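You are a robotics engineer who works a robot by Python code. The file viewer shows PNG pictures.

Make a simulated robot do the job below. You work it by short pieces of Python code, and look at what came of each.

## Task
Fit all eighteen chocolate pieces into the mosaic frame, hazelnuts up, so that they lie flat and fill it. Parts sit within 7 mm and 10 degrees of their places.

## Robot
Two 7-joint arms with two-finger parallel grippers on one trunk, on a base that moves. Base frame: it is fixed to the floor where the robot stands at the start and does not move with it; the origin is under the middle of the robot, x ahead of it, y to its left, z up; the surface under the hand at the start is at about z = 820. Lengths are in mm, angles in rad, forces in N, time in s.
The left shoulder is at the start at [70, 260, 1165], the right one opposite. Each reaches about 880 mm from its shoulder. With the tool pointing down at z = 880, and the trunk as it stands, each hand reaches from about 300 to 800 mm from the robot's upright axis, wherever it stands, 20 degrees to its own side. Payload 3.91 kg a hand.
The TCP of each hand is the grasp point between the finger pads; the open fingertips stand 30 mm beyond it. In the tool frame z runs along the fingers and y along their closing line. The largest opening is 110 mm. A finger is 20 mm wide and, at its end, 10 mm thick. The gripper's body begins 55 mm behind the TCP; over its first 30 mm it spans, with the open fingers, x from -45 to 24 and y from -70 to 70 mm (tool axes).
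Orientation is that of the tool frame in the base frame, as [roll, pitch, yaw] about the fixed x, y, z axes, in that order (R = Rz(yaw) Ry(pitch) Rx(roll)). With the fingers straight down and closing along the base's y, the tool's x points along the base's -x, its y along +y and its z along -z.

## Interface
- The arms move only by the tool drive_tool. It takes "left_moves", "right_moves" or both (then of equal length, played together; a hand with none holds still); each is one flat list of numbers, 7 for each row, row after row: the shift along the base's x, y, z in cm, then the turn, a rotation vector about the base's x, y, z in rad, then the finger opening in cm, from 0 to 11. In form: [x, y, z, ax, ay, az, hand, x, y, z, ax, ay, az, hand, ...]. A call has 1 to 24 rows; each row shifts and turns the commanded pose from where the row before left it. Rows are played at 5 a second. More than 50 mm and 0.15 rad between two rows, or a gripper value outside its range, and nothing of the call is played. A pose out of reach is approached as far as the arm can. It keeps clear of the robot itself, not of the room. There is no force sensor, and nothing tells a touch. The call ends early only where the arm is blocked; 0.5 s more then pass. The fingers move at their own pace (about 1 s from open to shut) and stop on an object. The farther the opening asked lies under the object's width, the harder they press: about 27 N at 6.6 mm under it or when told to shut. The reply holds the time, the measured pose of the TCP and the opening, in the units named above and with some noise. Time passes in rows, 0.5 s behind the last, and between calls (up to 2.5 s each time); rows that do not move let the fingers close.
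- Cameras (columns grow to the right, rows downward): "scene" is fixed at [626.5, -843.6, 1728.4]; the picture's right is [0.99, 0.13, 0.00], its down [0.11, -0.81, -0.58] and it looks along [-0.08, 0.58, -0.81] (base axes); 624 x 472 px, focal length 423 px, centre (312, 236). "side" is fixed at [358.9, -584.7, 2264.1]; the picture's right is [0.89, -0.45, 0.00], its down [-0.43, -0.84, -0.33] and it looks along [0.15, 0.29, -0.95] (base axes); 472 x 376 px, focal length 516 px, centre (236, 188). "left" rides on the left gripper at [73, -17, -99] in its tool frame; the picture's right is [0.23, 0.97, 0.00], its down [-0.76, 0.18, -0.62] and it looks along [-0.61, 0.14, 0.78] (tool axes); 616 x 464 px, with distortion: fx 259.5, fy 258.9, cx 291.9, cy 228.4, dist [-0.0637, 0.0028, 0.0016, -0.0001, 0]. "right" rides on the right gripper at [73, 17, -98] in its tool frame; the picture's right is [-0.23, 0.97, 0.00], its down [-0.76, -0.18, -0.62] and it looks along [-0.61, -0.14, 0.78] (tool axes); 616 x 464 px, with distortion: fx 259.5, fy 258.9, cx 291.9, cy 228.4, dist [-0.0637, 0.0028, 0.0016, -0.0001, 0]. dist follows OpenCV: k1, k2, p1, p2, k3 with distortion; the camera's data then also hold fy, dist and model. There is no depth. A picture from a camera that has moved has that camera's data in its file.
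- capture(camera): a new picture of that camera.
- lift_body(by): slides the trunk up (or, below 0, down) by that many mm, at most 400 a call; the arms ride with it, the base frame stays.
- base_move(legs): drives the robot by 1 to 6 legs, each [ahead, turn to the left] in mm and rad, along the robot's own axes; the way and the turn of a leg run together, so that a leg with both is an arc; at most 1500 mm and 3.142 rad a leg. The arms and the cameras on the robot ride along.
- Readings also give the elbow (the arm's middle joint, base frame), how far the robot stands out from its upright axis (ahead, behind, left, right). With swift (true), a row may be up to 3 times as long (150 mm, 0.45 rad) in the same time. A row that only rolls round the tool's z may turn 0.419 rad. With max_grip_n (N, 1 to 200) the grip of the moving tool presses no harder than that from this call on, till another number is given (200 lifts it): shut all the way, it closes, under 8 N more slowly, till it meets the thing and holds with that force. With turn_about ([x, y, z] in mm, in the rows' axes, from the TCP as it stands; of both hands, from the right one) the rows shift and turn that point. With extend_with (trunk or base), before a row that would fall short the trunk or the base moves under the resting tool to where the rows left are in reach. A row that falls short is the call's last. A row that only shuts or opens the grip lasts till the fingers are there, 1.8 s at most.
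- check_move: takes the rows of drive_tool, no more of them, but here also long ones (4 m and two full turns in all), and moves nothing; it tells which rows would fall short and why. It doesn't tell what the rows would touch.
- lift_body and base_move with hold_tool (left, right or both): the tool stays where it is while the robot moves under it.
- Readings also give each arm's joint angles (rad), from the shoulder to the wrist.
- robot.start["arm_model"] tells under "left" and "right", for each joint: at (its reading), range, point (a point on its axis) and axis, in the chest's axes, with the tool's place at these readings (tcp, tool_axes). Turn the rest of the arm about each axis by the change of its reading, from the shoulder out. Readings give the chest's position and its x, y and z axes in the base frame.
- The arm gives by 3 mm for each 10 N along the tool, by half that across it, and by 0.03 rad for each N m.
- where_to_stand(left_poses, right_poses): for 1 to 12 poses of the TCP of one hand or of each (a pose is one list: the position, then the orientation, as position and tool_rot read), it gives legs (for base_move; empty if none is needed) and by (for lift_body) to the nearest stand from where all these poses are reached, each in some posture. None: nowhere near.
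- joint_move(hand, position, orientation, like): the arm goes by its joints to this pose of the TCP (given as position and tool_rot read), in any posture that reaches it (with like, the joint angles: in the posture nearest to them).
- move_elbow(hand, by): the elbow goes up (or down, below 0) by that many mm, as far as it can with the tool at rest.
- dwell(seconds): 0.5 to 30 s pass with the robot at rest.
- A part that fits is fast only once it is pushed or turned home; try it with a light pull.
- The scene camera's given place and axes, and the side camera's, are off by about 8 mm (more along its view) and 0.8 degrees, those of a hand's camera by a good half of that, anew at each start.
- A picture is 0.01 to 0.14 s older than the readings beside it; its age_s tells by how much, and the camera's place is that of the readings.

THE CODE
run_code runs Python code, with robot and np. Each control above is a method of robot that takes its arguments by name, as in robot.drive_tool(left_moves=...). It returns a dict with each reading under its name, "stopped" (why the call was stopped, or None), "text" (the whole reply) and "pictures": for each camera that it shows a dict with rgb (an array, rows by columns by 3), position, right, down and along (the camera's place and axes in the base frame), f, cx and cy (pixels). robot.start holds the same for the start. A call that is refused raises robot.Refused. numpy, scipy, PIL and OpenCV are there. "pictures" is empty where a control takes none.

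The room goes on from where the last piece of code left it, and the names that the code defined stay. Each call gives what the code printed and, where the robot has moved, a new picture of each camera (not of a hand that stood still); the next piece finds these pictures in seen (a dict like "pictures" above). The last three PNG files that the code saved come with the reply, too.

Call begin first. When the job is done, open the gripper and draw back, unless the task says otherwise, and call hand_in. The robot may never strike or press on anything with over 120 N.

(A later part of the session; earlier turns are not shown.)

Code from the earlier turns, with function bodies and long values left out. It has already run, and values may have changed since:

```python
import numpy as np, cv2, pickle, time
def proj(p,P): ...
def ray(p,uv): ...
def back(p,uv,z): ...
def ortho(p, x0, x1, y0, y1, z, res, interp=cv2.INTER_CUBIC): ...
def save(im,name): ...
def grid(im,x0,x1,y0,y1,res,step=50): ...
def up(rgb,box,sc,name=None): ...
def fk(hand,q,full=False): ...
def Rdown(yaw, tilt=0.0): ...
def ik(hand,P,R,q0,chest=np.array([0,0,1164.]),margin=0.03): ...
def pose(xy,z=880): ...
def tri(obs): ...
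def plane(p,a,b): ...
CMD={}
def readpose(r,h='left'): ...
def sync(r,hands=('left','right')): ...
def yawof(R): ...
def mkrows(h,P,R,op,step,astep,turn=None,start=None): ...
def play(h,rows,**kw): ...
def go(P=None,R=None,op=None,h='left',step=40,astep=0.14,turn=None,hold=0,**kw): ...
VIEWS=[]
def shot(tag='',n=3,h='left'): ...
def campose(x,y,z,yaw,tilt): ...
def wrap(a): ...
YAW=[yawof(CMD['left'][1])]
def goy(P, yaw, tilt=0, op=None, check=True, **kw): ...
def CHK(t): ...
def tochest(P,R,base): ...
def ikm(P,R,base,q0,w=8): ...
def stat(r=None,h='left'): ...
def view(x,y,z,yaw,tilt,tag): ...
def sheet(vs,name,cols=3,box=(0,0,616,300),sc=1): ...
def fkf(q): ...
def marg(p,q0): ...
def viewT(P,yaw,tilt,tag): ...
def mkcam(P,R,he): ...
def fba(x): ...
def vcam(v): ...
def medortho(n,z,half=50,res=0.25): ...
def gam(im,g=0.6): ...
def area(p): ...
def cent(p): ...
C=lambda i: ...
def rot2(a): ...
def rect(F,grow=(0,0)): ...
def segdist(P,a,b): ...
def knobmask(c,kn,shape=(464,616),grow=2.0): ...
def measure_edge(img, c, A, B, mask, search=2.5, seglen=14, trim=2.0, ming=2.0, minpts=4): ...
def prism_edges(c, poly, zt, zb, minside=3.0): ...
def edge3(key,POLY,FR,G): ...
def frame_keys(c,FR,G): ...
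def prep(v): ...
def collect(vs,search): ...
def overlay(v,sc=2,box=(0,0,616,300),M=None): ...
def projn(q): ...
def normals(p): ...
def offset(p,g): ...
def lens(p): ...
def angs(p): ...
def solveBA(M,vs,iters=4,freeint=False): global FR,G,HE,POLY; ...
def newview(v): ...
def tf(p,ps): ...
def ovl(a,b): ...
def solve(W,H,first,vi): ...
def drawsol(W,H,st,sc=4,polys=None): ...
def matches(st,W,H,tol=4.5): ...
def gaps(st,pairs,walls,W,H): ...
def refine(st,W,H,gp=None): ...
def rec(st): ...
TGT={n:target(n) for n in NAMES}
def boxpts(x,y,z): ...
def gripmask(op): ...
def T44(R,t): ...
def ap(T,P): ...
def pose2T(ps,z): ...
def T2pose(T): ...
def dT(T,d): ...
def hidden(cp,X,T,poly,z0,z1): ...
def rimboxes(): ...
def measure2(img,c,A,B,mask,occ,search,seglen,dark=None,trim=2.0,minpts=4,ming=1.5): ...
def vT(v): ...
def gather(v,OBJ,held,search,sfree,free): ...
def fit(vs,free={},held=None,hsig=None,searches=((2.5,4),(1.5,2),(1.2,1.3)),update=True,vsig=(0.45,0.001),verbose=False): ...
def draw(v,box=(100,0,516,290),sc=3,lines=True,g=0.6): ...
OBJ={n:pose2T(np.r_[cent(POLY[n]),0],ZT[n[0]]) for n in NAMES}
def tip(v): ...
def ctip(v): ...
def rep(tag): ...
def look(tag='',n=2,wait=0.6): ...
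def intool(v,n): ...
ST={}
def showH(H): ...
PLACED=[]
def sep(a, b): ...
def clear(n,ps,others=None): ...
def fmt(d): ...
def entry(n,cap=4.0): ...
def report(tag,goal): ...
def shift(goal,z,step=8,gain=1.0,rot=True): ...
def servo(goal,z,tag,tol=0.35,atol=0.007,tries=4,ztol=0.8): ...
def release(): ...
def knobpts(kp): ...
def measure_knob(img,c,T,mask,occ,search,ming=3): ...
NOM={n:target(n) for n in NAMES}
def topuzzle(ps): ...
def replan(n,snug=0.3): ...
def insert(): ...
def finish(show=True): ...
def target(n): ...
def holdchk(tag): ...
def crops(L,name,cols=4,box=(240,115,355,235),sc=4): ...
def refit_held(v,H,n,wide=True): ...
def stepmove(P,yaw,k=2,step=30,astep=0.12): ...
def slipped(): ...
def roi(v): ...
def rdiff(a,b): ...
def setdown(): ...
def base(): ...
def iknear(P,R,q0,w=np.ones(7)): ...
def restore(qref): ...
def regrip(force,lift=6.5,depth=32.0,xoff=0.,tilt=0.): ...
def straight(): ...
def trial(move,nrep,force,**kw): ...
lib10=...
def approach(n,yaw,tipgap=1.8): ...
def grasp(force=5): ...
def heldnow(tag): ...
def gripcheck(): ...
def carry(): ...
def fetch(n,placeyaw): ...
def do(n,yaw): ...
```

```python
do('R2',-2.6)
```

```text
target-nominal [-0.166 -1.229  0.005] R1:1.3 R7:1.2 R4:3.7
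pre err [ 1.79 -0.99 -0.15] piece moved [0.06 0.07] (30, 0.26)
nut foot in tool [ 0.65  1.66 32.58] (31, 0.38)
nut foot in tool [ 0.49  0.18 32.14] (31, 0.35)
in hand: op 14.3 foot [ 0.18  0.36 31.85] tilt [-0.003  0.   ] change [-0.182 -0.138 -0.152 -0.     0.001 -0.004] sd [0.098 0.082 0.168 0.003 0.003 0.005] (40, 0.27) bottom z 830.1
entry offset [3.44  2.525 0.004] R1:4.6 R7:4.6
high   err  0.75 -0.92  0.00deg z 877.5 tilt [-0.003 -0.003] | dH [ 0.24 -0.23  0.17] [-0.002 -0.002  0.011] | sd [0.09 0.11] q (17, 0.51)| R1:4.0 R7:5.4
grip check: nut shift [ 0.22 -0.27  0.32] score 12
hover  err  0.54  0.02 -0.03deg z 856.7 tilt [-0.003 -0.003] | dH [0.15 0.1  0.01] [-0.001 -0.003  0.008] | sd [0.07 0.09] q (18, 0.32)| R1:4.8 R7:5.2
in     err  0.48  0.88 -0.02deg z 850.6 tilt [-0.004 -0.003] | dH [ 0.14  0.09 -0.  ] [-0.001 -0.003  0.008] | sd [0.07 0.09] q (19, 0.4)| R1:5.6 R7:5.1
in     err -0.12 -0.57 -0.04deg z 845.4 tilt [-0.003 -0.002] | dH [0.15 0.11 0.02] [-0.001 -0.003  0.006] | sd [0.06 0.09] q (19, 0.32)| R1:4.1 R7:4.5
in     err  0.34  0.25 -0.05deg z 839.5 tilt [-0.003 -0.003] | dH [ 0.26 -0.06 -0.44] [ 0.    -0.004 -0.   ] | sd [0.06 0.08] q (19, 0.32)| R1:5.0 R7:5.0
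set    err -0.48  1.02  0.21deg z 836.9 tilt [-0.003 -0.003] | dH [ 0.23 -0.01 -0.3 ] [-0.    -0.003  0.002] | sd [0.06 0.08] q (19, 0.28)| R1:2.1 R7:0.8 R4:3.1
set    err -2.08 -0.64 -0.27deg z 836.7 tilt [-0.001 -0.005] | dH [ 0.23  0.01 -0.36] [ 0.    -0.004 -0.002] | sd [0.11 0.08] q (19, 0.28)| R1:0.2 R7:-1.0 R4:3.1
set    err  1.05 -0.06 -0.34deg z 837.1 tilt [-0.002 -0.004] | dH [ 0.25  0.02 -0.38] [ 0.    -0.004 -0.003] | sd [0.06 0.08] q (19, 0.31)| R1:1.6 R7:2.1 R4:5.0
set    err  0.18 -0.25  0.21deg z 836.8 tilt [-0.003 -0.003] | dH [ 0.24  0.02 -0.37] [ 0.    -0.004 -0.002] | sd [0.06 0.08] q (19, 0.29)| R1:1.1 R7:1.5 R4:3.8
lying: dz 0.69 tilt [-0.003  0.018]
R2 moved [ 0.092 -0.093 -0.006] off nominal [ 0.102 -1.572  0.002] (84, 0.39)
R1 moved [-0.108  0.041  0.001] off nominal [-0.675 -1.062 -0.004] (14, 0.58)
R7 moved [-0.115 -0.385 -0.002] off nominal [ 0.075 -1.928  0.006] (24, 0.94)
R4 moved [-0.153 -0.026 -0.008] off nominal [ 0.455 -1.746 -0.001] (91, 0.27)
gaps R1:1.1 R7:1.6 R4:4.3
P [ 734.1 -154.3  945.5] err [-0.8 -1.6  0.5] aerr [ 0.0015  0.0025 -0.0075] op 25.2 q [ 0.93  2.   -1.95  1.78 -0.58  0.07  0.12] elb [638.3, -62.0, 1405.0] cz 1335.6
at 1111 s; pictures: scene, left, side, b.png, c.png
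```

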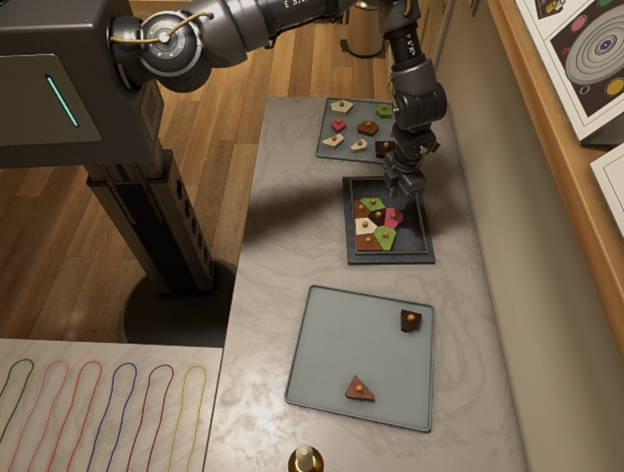

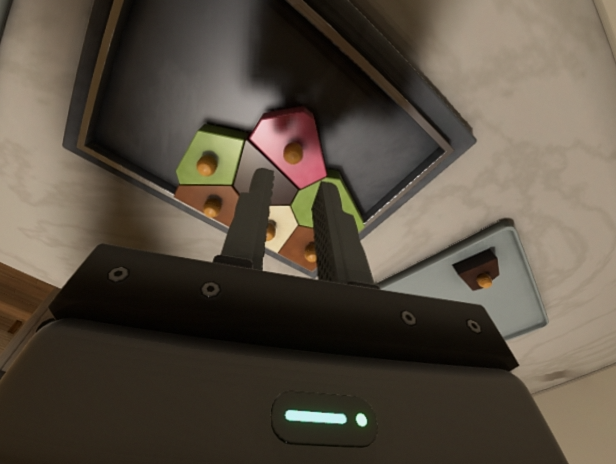

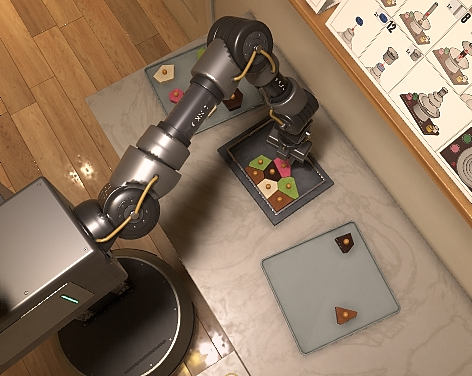

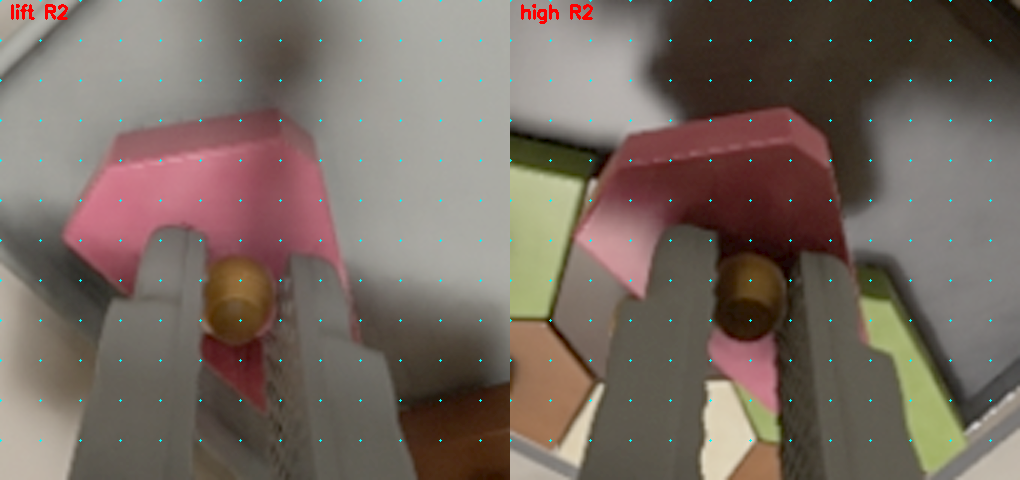

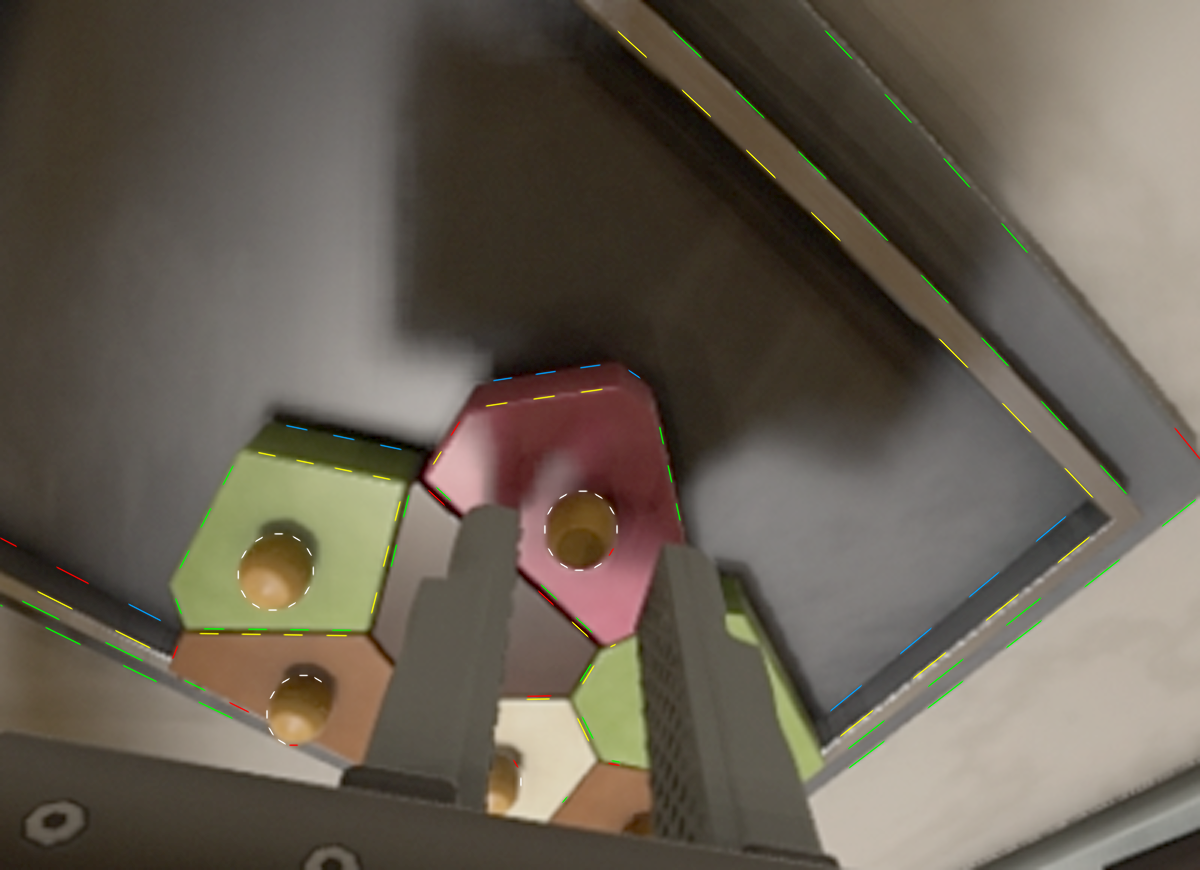

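```python
lib11=r'''
def score(v):
    c=vcam(v);s_=0
    for m in v['M']:
        if v['h'] and m[0]==v['h'][0]: continue
        X=m[2] if m[0]=='F' else ap(v['O'][m[0]],m[2]);s_+=np.exp(-0.5*(((proj(c,X)-m[3])@m[4])/0.45)**2)*min(m[5],10)/10
    return s_
def rfit(v,free={},held=None,hsig=None,update=True,**kw):
    best=None;O0={n:OBJ[n].copy() for n in free}
    for d in ((0,0),(1.0,0),(-1.0,0),(0,1.0),(0,-1.0)):
        v['eP'],v['eR']=v['mP']+[*d,0],v['mR'].copy()
        o=fit([v],free,held,hsig,update=False,**kw)
        if o is None: continue
        s_=score(v)-0.15*np.sum((o['x'][0][:3]/0.45)**2)
        if best is None or s_>best[0]: best=(s_,o,{k:v[k] for k in('eP','eR','M','O','h')})
    v.update(best[2])
    if update:
        for n in free: OBJ[n]=best[1]['O'][n]
    return best[1]
def heldnow(tag):
    n=ST['n'];v=look(tag+' '+n,wait=0.5);ST['v']=v
    if not 12<v['op']<17: raise RuntimeError('opening %.1f: the piece is gone'%v['op'])
    o=rfit(v,held=(n,ST['H']),hsig=[.6,.4,.6,.005,.005,.015],searches=((2.2,2.5),(1.5,1.5),(1.2,1.3)))
    ST['dH']=o['x'][-1];ST['Hnow']=o['held'][1];ST['o']=o
    T=vT(v)@ST['H'];ST['T']=T;return v,T
def survey(poses,names=None,sig=0.6):
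    vs=[]
    for P,yaw,tilt in poses:
        goy(P,yaw,tilt,op=110,hold=2);v=look('survey',n=3);rfit(v);vs.append(v)
    names=names or list(PLACED);before={m:T2pose(OBJ[m]) for m in names}
    o=fit(vs,{m:[sig,sig,.01,1e-4,1e-4,.015] for m in names},searches=((1.8,2),(1.5,1.5),(1.2,1.3)))
    for j,m in enumerate(names): print(m,'moved',(T2pose(OBJ[m])-before[m]).round(3),'off nominal',(T2pose(OBJ[m])-NOM[m]).round(3),o['q'].get(m),'|',fmt(clear(m,T2pose(OBJ[m]))))
    return vs
'''
open('lib11.py','w').write(lib11); exec(lib11)
for v in [v for v in VIEWS if v['tag']=='set R2']:
    T_=OBJ.pop('R2');rfit(v,held=('R2',ST['H']),hsig=[.6,.4,.6,.005,.005,.015]);OBJ['R2']=T_
    print((T2pose(vT(v)@ST['H'])-TGT['R2']).round(2),(v['eP']-v['mP']).round(2),(v['cP']-v['eP']).round(2))
vs=survey([([690,-170,945],-2.9,0.2),([700,-200,945],-1.4,0.2),([730,-170,945],-0.3,0.2)])
save(np.vstack([draw(v,(100,0,500,260),3,lines=False,g=.7) for v in vs[:2]]),'a.png')
goy([700,-170,960],-1.0,0,op=30)
r=robot.base_move(legs=[[0,0.35]],hold_tool='left');print(r['stopped'],r['robot x, y, heading'])
r=robot.dwell(seconds=1);sync(r);YAW[0]=yawof(CMD['left'][1]);stat()
```

```text
[-0.48  0.96  0.  ] [ 0.14 -0.48  0.35] [ 0.1  -0.47  0.23]
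[-0.16 -0.16 -0.01] [ 1.32  0.3  -1.05] [ 0.1  -0.04  0.62]
[ 1.04 -0.09 -0.01] [ 0.43  1.07 -0.09] [ 0.34  0.33 -0.  ]
[ 0.16 -0.3   0.  ] [ 0.02  0.28 -0.64] [ 0.49  0.57 -0.27]
R3 moved [-0.046 -0.173 -0.008] off nominal [-1.072 -0.185 -0.005] (71, 0.3) | x-:0.2 y-:1.1 R0:0.6 R1:1.4
R0 moved [-0.073 -0.121 -0.004] off nominal [-0.322 -0.928 -0.009] (83, 0.31) | x-:0.6 R3:0.6 R8:1.2 R1:1.3 R7:0.8
R8 moved [ 0.087 -0.017  0.008] off nominal [-0.495 -0.964  0.002] (82, 0.55) | x-:0.7 R0:1.2 R7:2.3 R4:1.6
R1 moved [ 0.097 -0.296  0.009] off nominal [-0.578 -1.358  0.004] (77, 0.45) | y-:0.1 R3:1.4 R0:1.3 R7:1.1 R2:1.3
R7 moved [-0.105  0.082 -0.026] off nominal [-0.03  -1.845 -0.02 ] (65, 0.51) | R0:0.8 R8:2.3 R1:1.1 R4:1.5 R2:0.7
R4 moved [-0.013 -0.109 -0.004] off nominal [ 0.442 -1.856 -0.005] (83, 0.25) | R8:1.6 R7:1.5 R2:3.9
R2 moved [-0.226 -0.013  0.007] off nominal [-0.124 -1.585  0.009] (85, 0.28) | R1:1.3 R7:0.7 R4:3.9
None [37.4, -226.2, -1.011]
P [ 700.6 -170.3  959.2] err [0. 0. 0.] aerr [0. 0. 0.] op 30.7 q [ 1.04  1.58 -1.48  1.88 -1.15 -0.13  1.86] elb [635.2, 29.5, 1328.1] cz 1334.7
at 1125 s; pictures: scene, right, left, side, a.png
```

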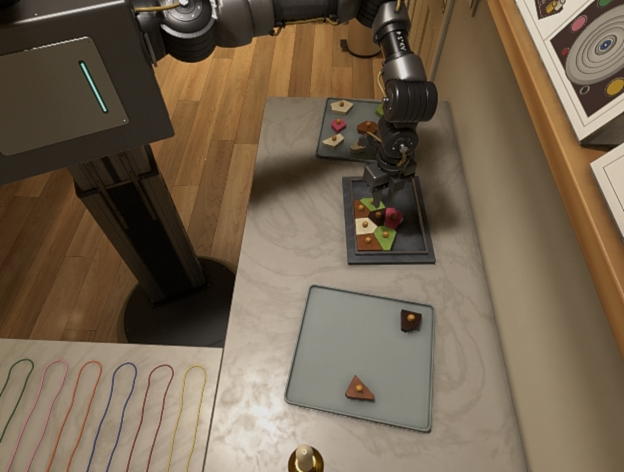

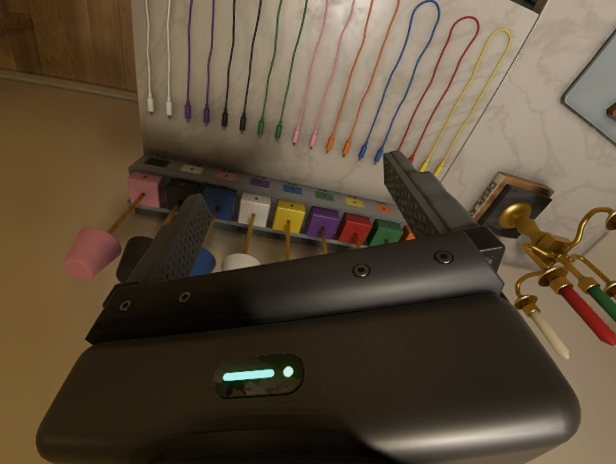

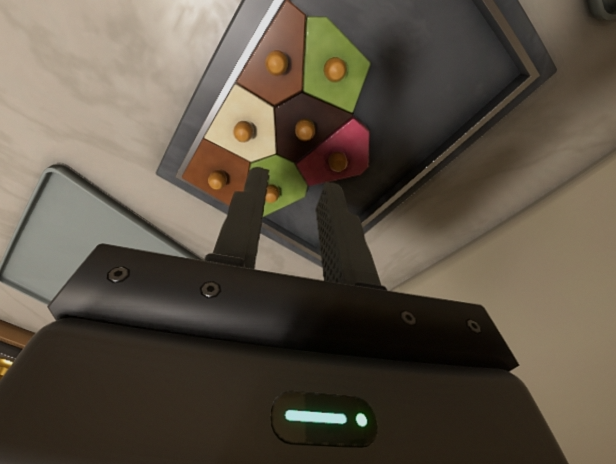

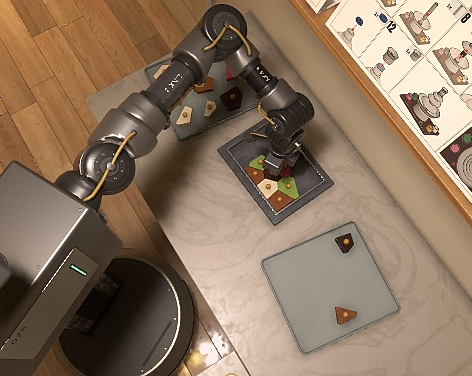

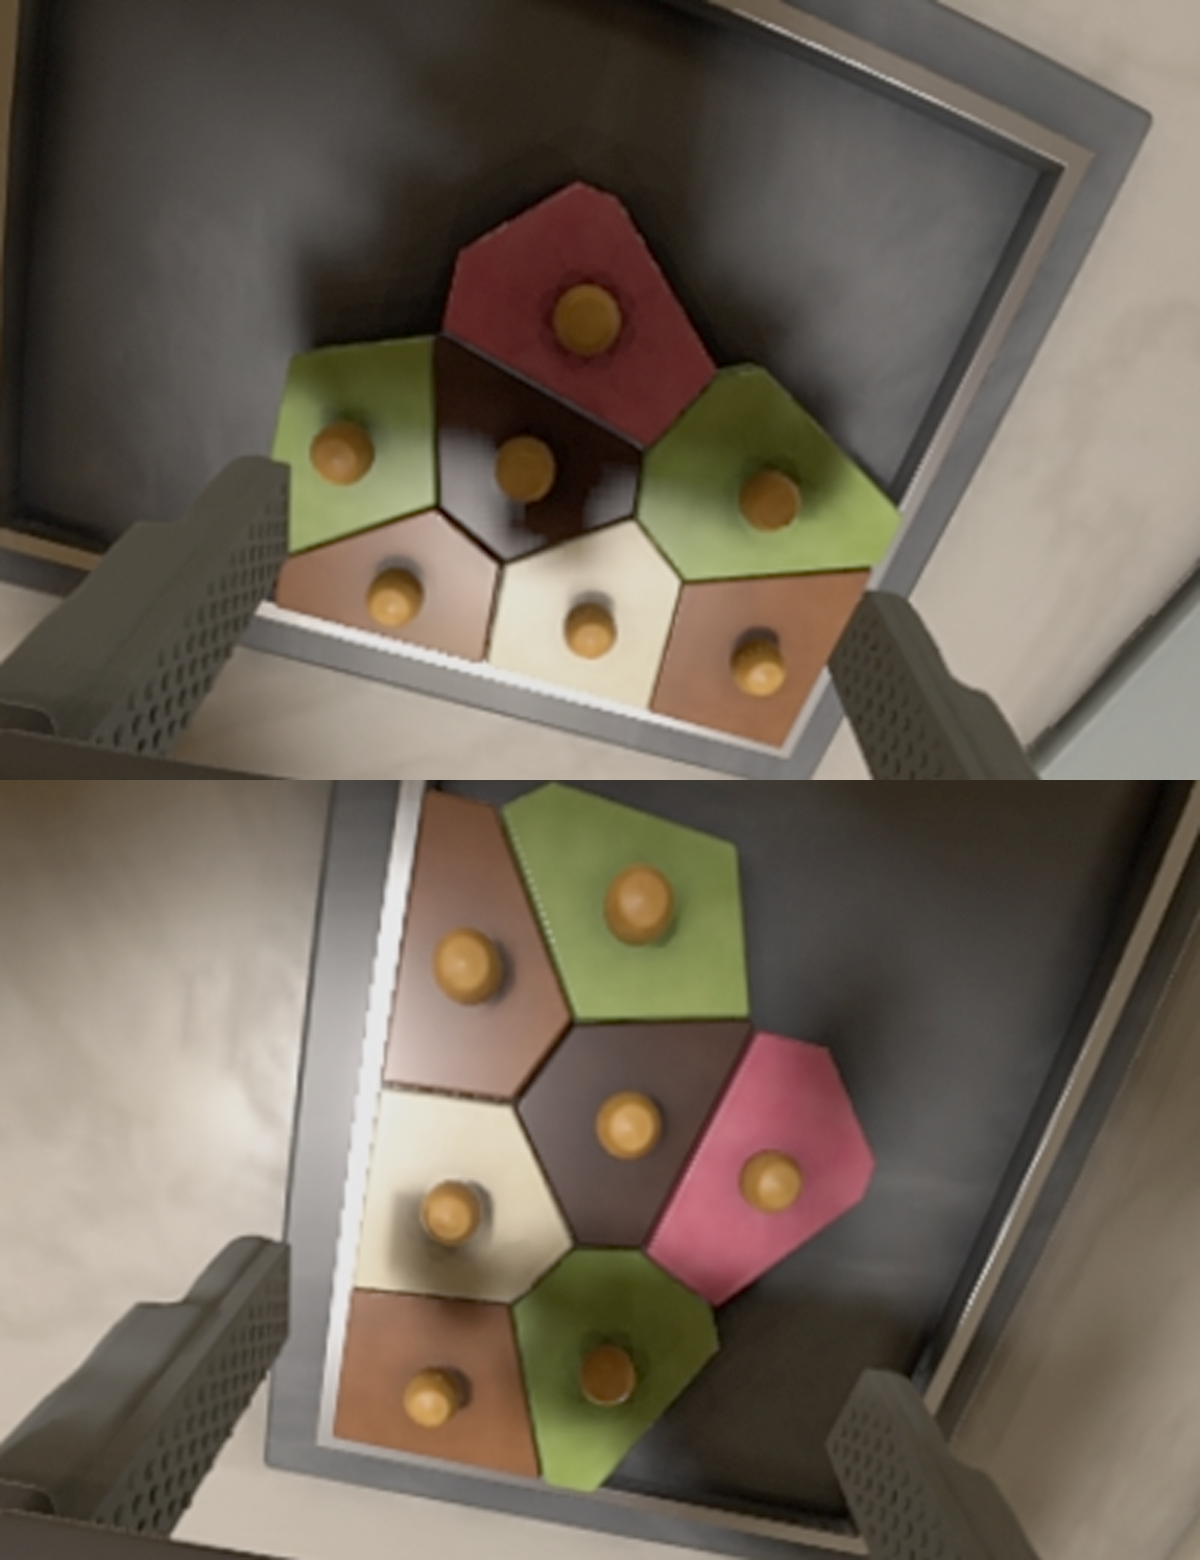

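```python
lib10=lib10.replace("v=look('pre '+n);o=fit([v],","v=look('pre '+n);o=rfit(v,").replace("v=look('at '+n);o=fit([v],","v=look('at '+n);o=rfit(v,").replace("H=ST['H0'].copy();o=fit([v],held","H=ST['H0'].copy();o=rfit(v,held").replace("v=look('lift '+n);ST['vlift']=v;","v=look('lift '+n);ST['vlift']=v;rfit(v,held=(n,H),hsig=[.5,.5,.4,.003,.003,.02]);")
exec(lib10);exec(lib11)
def entry(n,cap=4.0):
    from scipy.optimize import minimize
    def f(x):
        c=np.array(list(clear(n,TGT[n]+x*[1,1,1/30.]).values())+[cap]);return np.log(np.exp(-c*4).sum())/4+0.005*x[:2]@x[:2]+0.1*x[2]**2
    o=minimize(f,np.zeros(3),method='Nelder-Mead',options=dict(initial_simplex=np.r_[np.zeros((1,3)),np.eye(3)*1.0],xatol=.02,fatol=.002))
    return TGT[n]+o.x*[1,1,1/30.]
_rel=release
def release():
    vs=_rel()
    for v in vs: rfit(v,{ST['n']:[.5,.5,.01,1e-4,1e-4,.015]},update=False)
    return vs
do('L7',-1.45)
```

```text
target-nominal [-0.519 -0.35   0.002] y-:0.9 R1:1.4
pre err [ 1.18 -0.37  0.56] piece moved [-0.16 -0.15] (25, 0.42)
nut foot in tool [ 0.32  0.96 32.73] (25, 0.6)
nut foot in tool [ 0.14  0.9  32.62] (24, 0.57)
nut foot in tool [-0.52  0.17 31.39] (24, 0.5)
in hand: op 14.5 foot [-0.48  0.5  31.3 ] tilt [0.005 0.001] change [ 0.073 -0.017 -0.056  0.001 -0.002 -0.005] sd [0.107 0.073 0.169 0.003 0.003 0.005] (38, 0.4) bottom z 830.7
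entry offset [ 4.617  4.45  -0.001] y-:4.7 R1:4.7
high   err -0.66 -0.49 -0.30deg z 879.0 tilt [-0.005  0.   ] | dH [ 0.07 -0.07 -0.31] [ 0.002 -0.001  0.004] | sd [0.08 0.09] q (19, 0.26)| y-:4.3 R1:4.0
grip check: nut shift [ 0.17 -0.04 -0.46] score 17
hover  err -0.43  1.09  0.08deg z 855.2 tilt [-0.003  0.002] | dH [ 0.01 -0.02 -0.13] [ 0.002 -0.001 -0.002] | sd [0.06 0.07] q (19, 0.23)| y-:5.8 R1:4.0
hover  err -0.79 -0.16  0.07deg z 857.5 tilt [-0.002  0.002] | dH [ 0.01 -0.01 -0.2 ] [ 0.002 -0.001 -0.001] | sd [0.06 0.07] q (19, 0.32)| y-:4.6 R1:4.0
in     err  0.09 -1.38  0.07deg z 850.5 tilt [-0.003  0.002] | dH [ 0.03 -0.07 -0.17] [ 0.002 -0.    -0.002] | sd [0.06 0.07] q (20, 0.26)| y-:3.3 R1:5.2
in     err  0.71 -0.78  0.06deg z 844.6 tilt [-0.003  0.002] | dH [ 0.02 -0.04 -0.17] [ 0.001 -0.001 -0.005] | sd [0.05 0.06] q (21, 0.25)| y-:3.8 R1:5.6
in     err -0.14 -0.03  0.08deg z 839.3 tilt [-0.003  0.002] | dH [ 0.02 -0.22 -0.17] [ 0.001 -0.     0.004] | sd [0.05 0.06] q (23, 0.22)| y-:4.6 R1:4.6
set    err -0.32  0.75  0.03deg z 837.2 tilt [-0.002  0.001] | dH [-0.1   0.14  0.08] [ 0.001  0.    -0.006] | sd [0.05 0.06] q (17, 0.2)| y-:1.7 R1:0.9
set    err -0.17  0.71  0.03deg z 836.7 tilt [-0.002  0.001] | dH [-0.03  0.14  0.01] [ 0.001  0.002 -0.005] | sd [0.05 0.06] q (17, 0.15)| y-:1.6 R1:1.1
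set    err  0.15 -0.17  0.04deg z 836.6 tilt [-0.002  0.002] | dH [-0.12  0.16  0.14] [ 0.001  0.001 -0.004] | sd [0.05 0.06] q (16, 0.15)| y-:0.7 R1:1.6
lying: dz 0.77 tilt [ 0.008 -0.002]
L7 moved [-0.003 -0.356 -0.   ] off nominal [-0.371 -0.877  0.002] (77, 0.49)
R1 moved [-0.275  0.104 -0.002] off nominal [-0.853 -1.254  0.003] (96, 0.42)
R2 moved [ 0.072 -0.068  0.001] off nominal [-0.052 -1.654  0.01 ] (81, 0.21)
gaps y-:0.4 R1:2.0
P [ 762.  -227.8  945.1] err [-0.1  0.2  0.1] aerr [ 0.0034 -0.0032 -0.0058] op 25.7 q [ 0.9   1.36 -1.19  1.53 -1.29 -0.12  1.26] elb [656.1, -32.5, 1279.1] cz 1336.9
at 1161 s; pictures: scene, left, side, b.png, c.png
```

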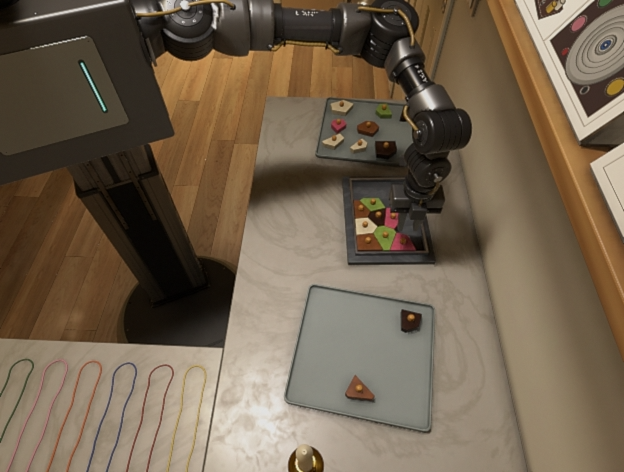

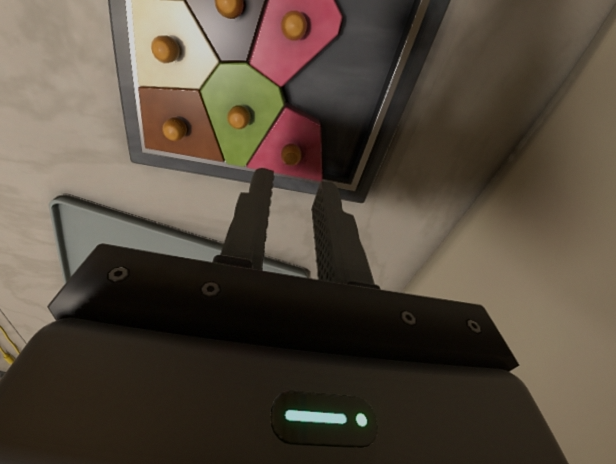

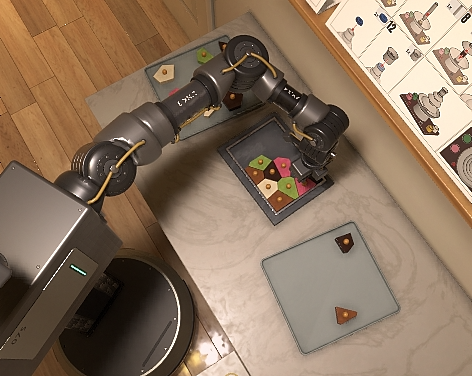

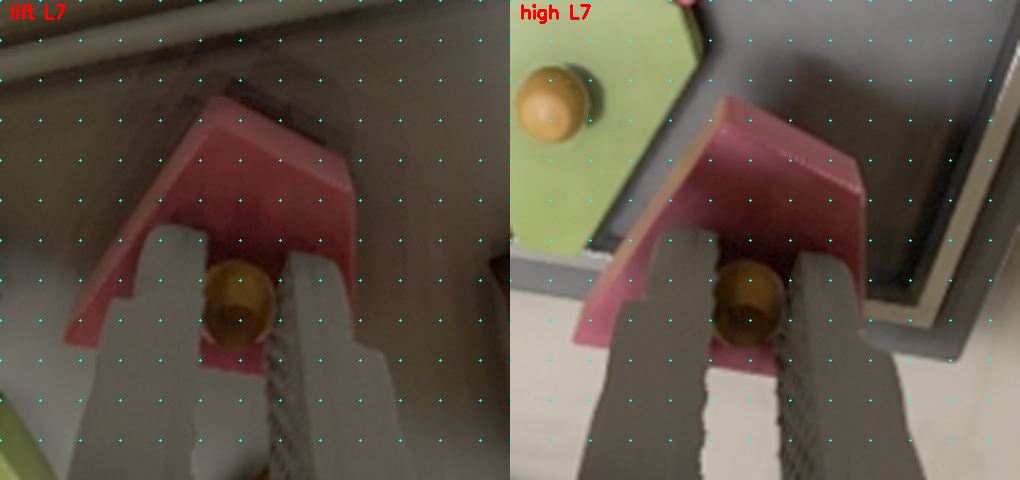

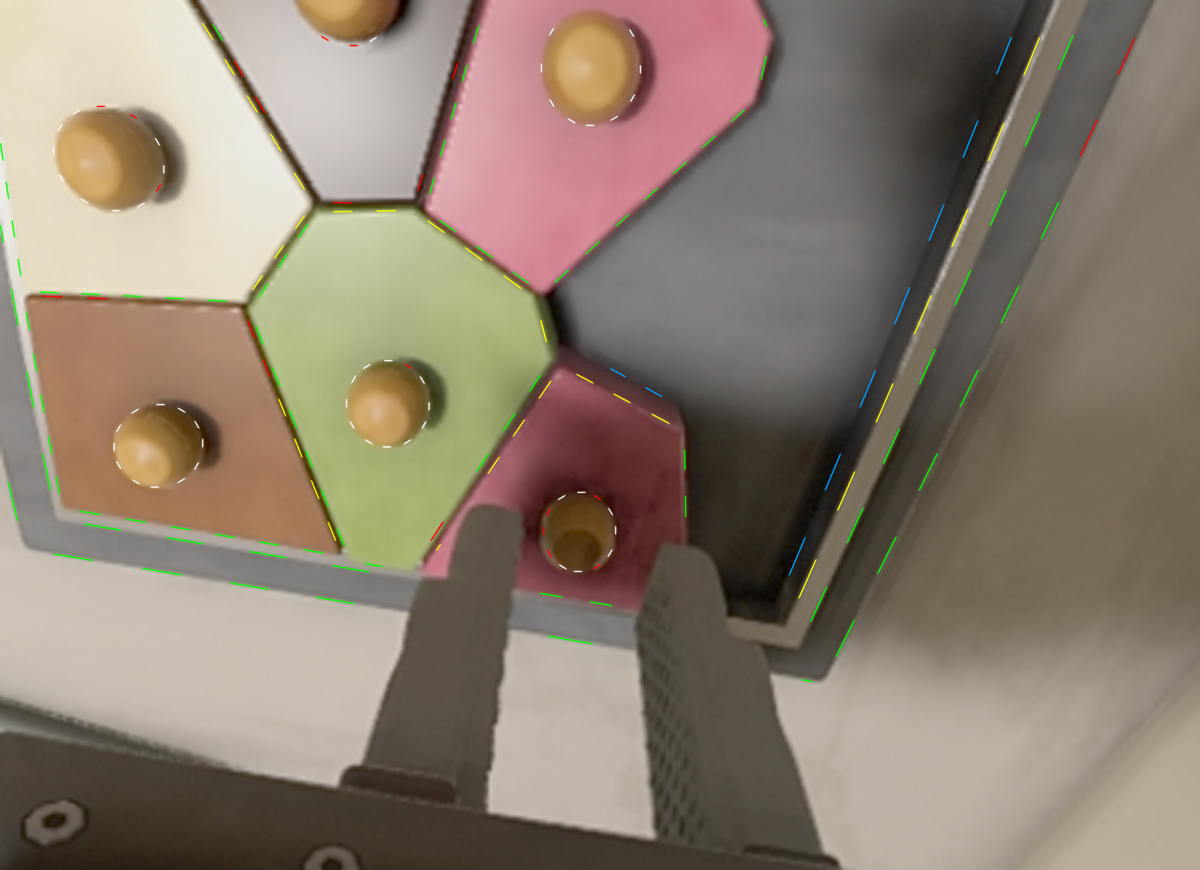

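```python
do('L2',-2.35)
```

```text
target-nominal [-0.122 -0.69  -0.001] x+:1.6 y-:0.6 L7:1.9
pre err [-0.23 -0.42 -0.33] piece moved [-0.02  0.07] (31, 0.48)
nut foot in tool [ 0.17  0.65 33.18] (29, 0.43)
nut foot in tool [-0.72  0.98 32.08] (26, 0.55)
in hand: op 14.5 foot [-0.37  0.16 31.86] tilt [ 0.003 -0.001] change [ 0.09  -0.316 -0.017 -0.001 -0.003  0.002] sd [0.106 0.086 0.185 0.003 0.003 0.004] (38, 0.63) bottom z 831.0
entry offset [-3.949 12.309  0.001] x+:3.7 L7:3.7
high   err -1.35 -0.88 -0.09deg z 878.6 tilt [-0.001  0.002] | dH [ 0.06 -0.03 -0.12] [-0.001 -0.     0.004] | sd [0.08 0.11] q (14, 0.18)| x+:5.1 L7:2.1
grip check: nut shift [ 0.1  -0.06 -0.19] score 13
hover  err -0.13  0.44 -0.16deg z 854.8 tilt [-0.001  0.002] | dH [ 0.07  0.18 -0.19] [-0.001 -0.    -0.005] | sd [0.07 0.1 ] q (14, 0.17)| x+:3.7 L7:3.7
hover  err  0.11 -0.62 -0.19deg z 855.5 tilt [-0.     0.002] | dH [ 0.09  0.17 -0.2 ] [-0.001  0.    -0.005] | sd [0.07 0.1 ] q (14, 0.16)| x+:3.6 L7:3.5
in     err  0.16  0.33  0.27deg z 851.1 tilt [-0.     0.001] | dH [ 0.09  0.16 -0.2 ] [-0.001 -0.001 -0.005] | sd [0.07 0.09] q (15, 0.14)| x+:3.4 L7:4.1
in     err -0.12 -0.86 -0.24deg z 845.7 tilt [0.002 0.003] | dH [ 0.07  0.12 -0.19] [-0.001 -0.001 -0.005] | sd [0.07 0.09] q (15, 0.18)| x+:3.8 L7:3.1
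in     err -0.19  0.05  0.30deg z 838.6 tilt [0.001 0.002] | dH [ 0.05  0.21 -0.17] [-0.    -0.001 -0.004] | sd [0.06 0.09] q (15, 0.24)| x+:3.7 L7:3.7
set    err  0.01 -0.15 -0.11deg z 838.1 tilt [0.002 0.003] | dH [ 0.52  0.05 -0.44] [-0.001 -0.001  0.025] | sd [0.07 0.09] q (15, 0.48)| x+:1.5 y-:0.5 L7:1.8
set    err  0.16 -0.22 -0.11deg z 836.8 tilt [0.001 0.002] | dH [ 0.21  0.05 -0.31] [-0.    -0.002  0.005] | sd [0.07 0.09] q (14, 0.35)| x+:1.4 y-:0.4 L7:1.9
lying: dz 0.45 tilt [-0.012  0.019]
L2 moved [ 0.17  -0.035 -0.004] off nominal [ 0.205 -0.944 -0.006] (74, 0.38)
L7 moved [-0.206 -0.297 -0.001] off nominal [-0.577 -1.174  0.001] (26, 0.11)
gaps x+:1.1 y-:0.3 L7:2.3
P [ 800.3 -211.5  946.6] err [-1.7 -0.5  1.6] aerr [-0.0008 -0.0038 -0.003 ] op 25.4 q [ 0.79  1.33 -0.98  1.33 -1.37 -0.13  0.18] elb [651.9, -36.7, 1266.1] cz 1331.7
at 1194 s; pictures: scene, left, side, b.png, c.png
```

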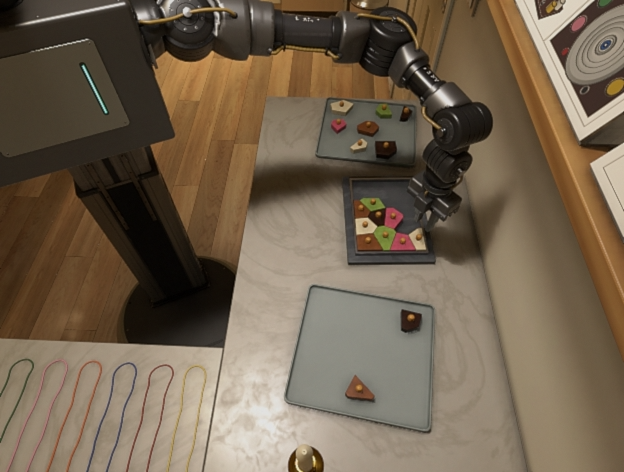

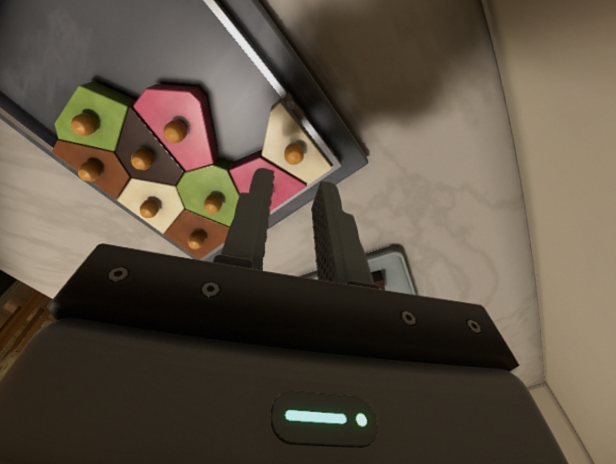

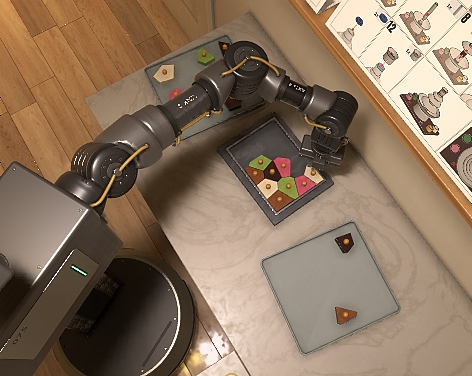

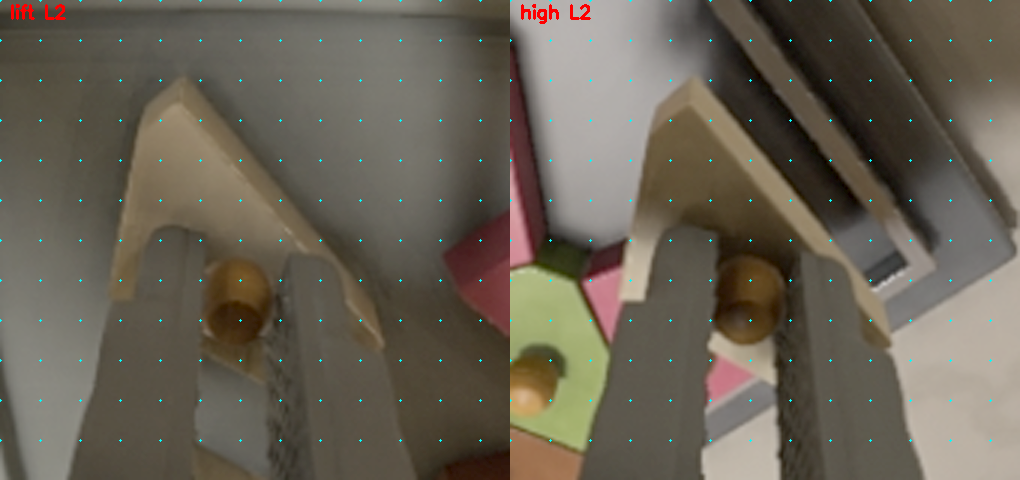

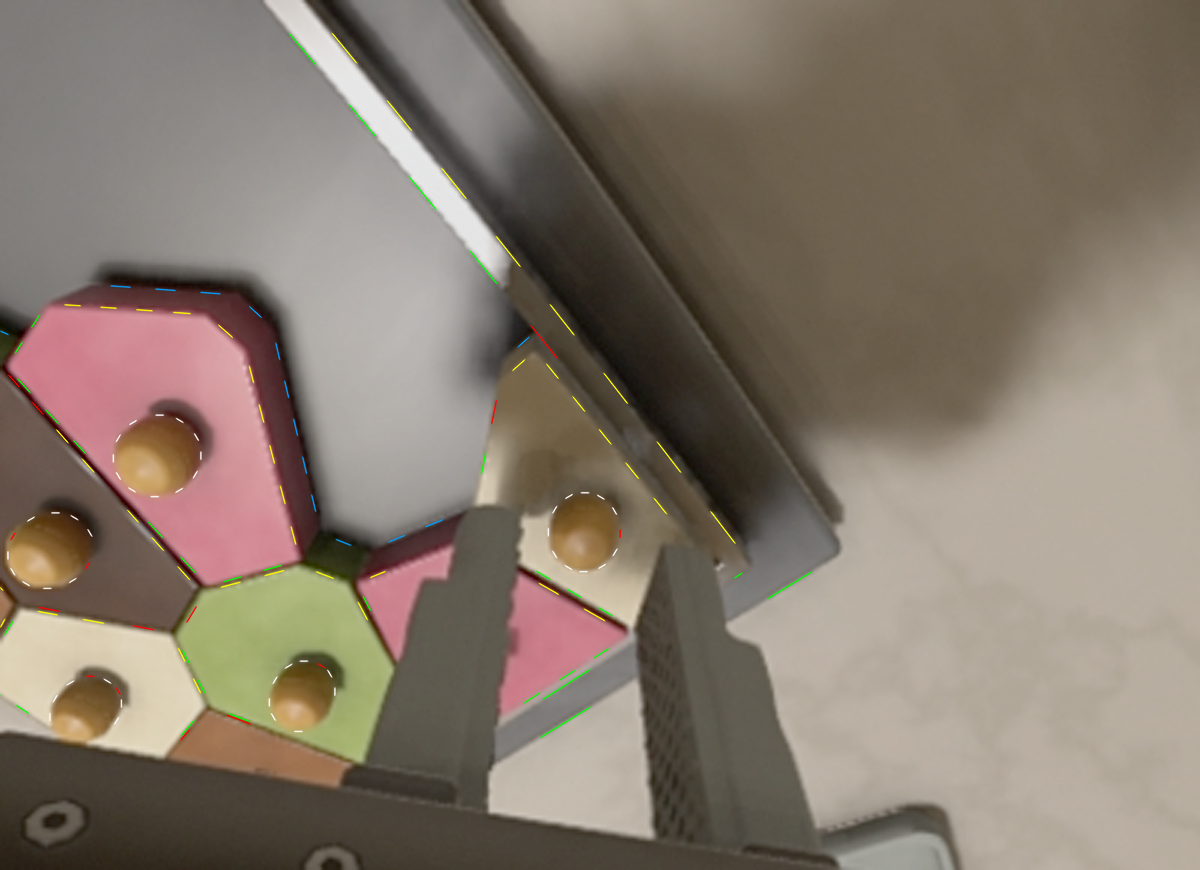

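```python
goy([730,-240,945],-1.5);goy([730,-240,980],-1.5);restore([1.55,1.3,-2.15,1.6,-1.1,0,1.5])
do('R6',-1.45)
```

```text
None
P [ 728.9 -240.5  982.4] err [-1.1 -0.5  2.4] aerr [ 0.0002 -0.0026  0.0014] op 25.4 q [ 1.56  1.42 -1.86  1.76 -1.27 -0.06  1.42] elb [659.8, -28.0, 1319.7] cz 1329.9
target-nominal [-0.16  -1.577  0.003] R1:1.8 R2:1.3 L7:1.1 L2:1.5
pre err [-0.13 -2.16 -2.01] piece moved [-0.15  0.1 ] (31, 0.39)
nut foot in tool [ 0.96  1.55 30.9 ] (28, 0.4)
nut foot in tool [ 0.15  0.88 32.51] (28, 0.52)
in hand: op 14.0 foot [-0.35  0.26 32.47] tilt [ 0.002 -0.004] change [-0.442 -0.222 -0.044 -0.002  0.002 -0.003] sd [0.1   0.071 0.182 0.003 0.003 0.004] (46, 0.29) bottom z 829.4
entry offset [7.356 9.736 0.009] x+:4.0 R2:3.2 L2:3.2
high   err -1.45  2.10  0.26deg z 879.8 tilt [0.003 0.003] | dH [ 0.07 -0.08 -0.19] [-0.002  0.002  0.005] | sd [0.08 0.09] q (23, 0.2)| x+:5.2 R2:0.8 L2:5.6
grip check: nut shift [ 0.11 -0.12 -0.35] score 21
hover  err  1.09 -1.60  0.14deg z 855.9 tilt [0.001 0.001] | dH [ 0.1 -0.  -0.2] [-0.002  0.001 -0.001] | sd [0.06 0.08] q (23, 0.18)| x+:3.2 R2:4.9 L2:1.3
hover  err -0.02  0.41  0.16deg z 855.6 tilt [0.001 0.001] | dH [ 0.08  0.02 -0.18] [-0.002  0.001 -0.001] | sd [0.06 0.08] q (23, 0.17)| x+:4.0 R2:2.9 L2:3.5
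in     err -0.82  0.39  0.16deg z 850.3 tilt [0.001 0.001] | dH [ 0.08 -0.   -0.18] [-0.002  0.001 -0.002] | sd [0.05 0.08] q (23, 0.17)| x+:4.8 R2:2.2 L2:4.0
in     err -0.32  0.16  0.12deg z 845.1 tilt [0.001 0.001] | dH [ 0.14 -0.1  -0.26] [-0.001  0.001  0.   ] | sd [0.05 0.08] q (19, 0.19)| x+:4.3 R2:2.8 L2:3.5
in     err  0.22  0.06  0.17deg z 838.5 tilt [0.001 0.001] | dH [ 0.05 -0.06 -0.13] [-0.001  0.001 -0.003] | sd [0.04 0.07] q (18, 0.28)| x+:3.8 R2:3.3 L2:3.0
set    err  0.72 -0.51 -0.33deg z 838.6 tilt [-0.007 -0.001] | dH [ 0.06 -0.02 -0.16] [-0.001  0.001 -0.004] | sd [0.05 0.07] q (18, 0.31)| R1:2.1 R2:2.1 L7:0.8 L2:0.7
set    err  0.13 -0.13  0.15deg z 836.6 tilt [-0.007 -0.   ] | dH [ 0.03 -0.09 -0.14] [-0.001  0.    -0.004] | sd [0.04 0.06] q (15, 0.3)| R1:1.8 R2:1.5 L7:1.0 L2:1.3
lying: dz 1.42 tilt [-0.032 -0.032]
R6 moved [ 0.292 -0.425 -0.003] off nominal [ 0.259 -2.13   0.003] (66, 0.45)
R1 moved [-0.053  0.015  0.   ] off nominal [-0.906 -1.239  0.003] (74, 0.25)
R2 moved [-0.021  0.061 -0.003] off nominal [-0.073 -1.592  0.007] (105, 0.23)
L7 moved [-0.098 -0.164 -0.   ] off nominal [-0.675 -1.338  0.001] (18, 0.19)
L2 moved [ 0.027 -0.041  0.   ] off nominal [ 0.232 -0.984 -0.006] (24, 0.25)
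gaps R1:1.9 R2:2.1 L7:0.8 L2:0.9
P [ 765.5 -180.6  946.4] err [-1.9  0.4  1.4] aerr [ 0.0001 -0.0006  0.0026] op 25.1 q [ 1.32  1.47 -1.78  1.56 -1.11 -0.02  1.23] elb [651.9, -4.7, 1318.0] cz 1339.4
at 1231 s; pictures: scene, left, side, b.png, c.png
```

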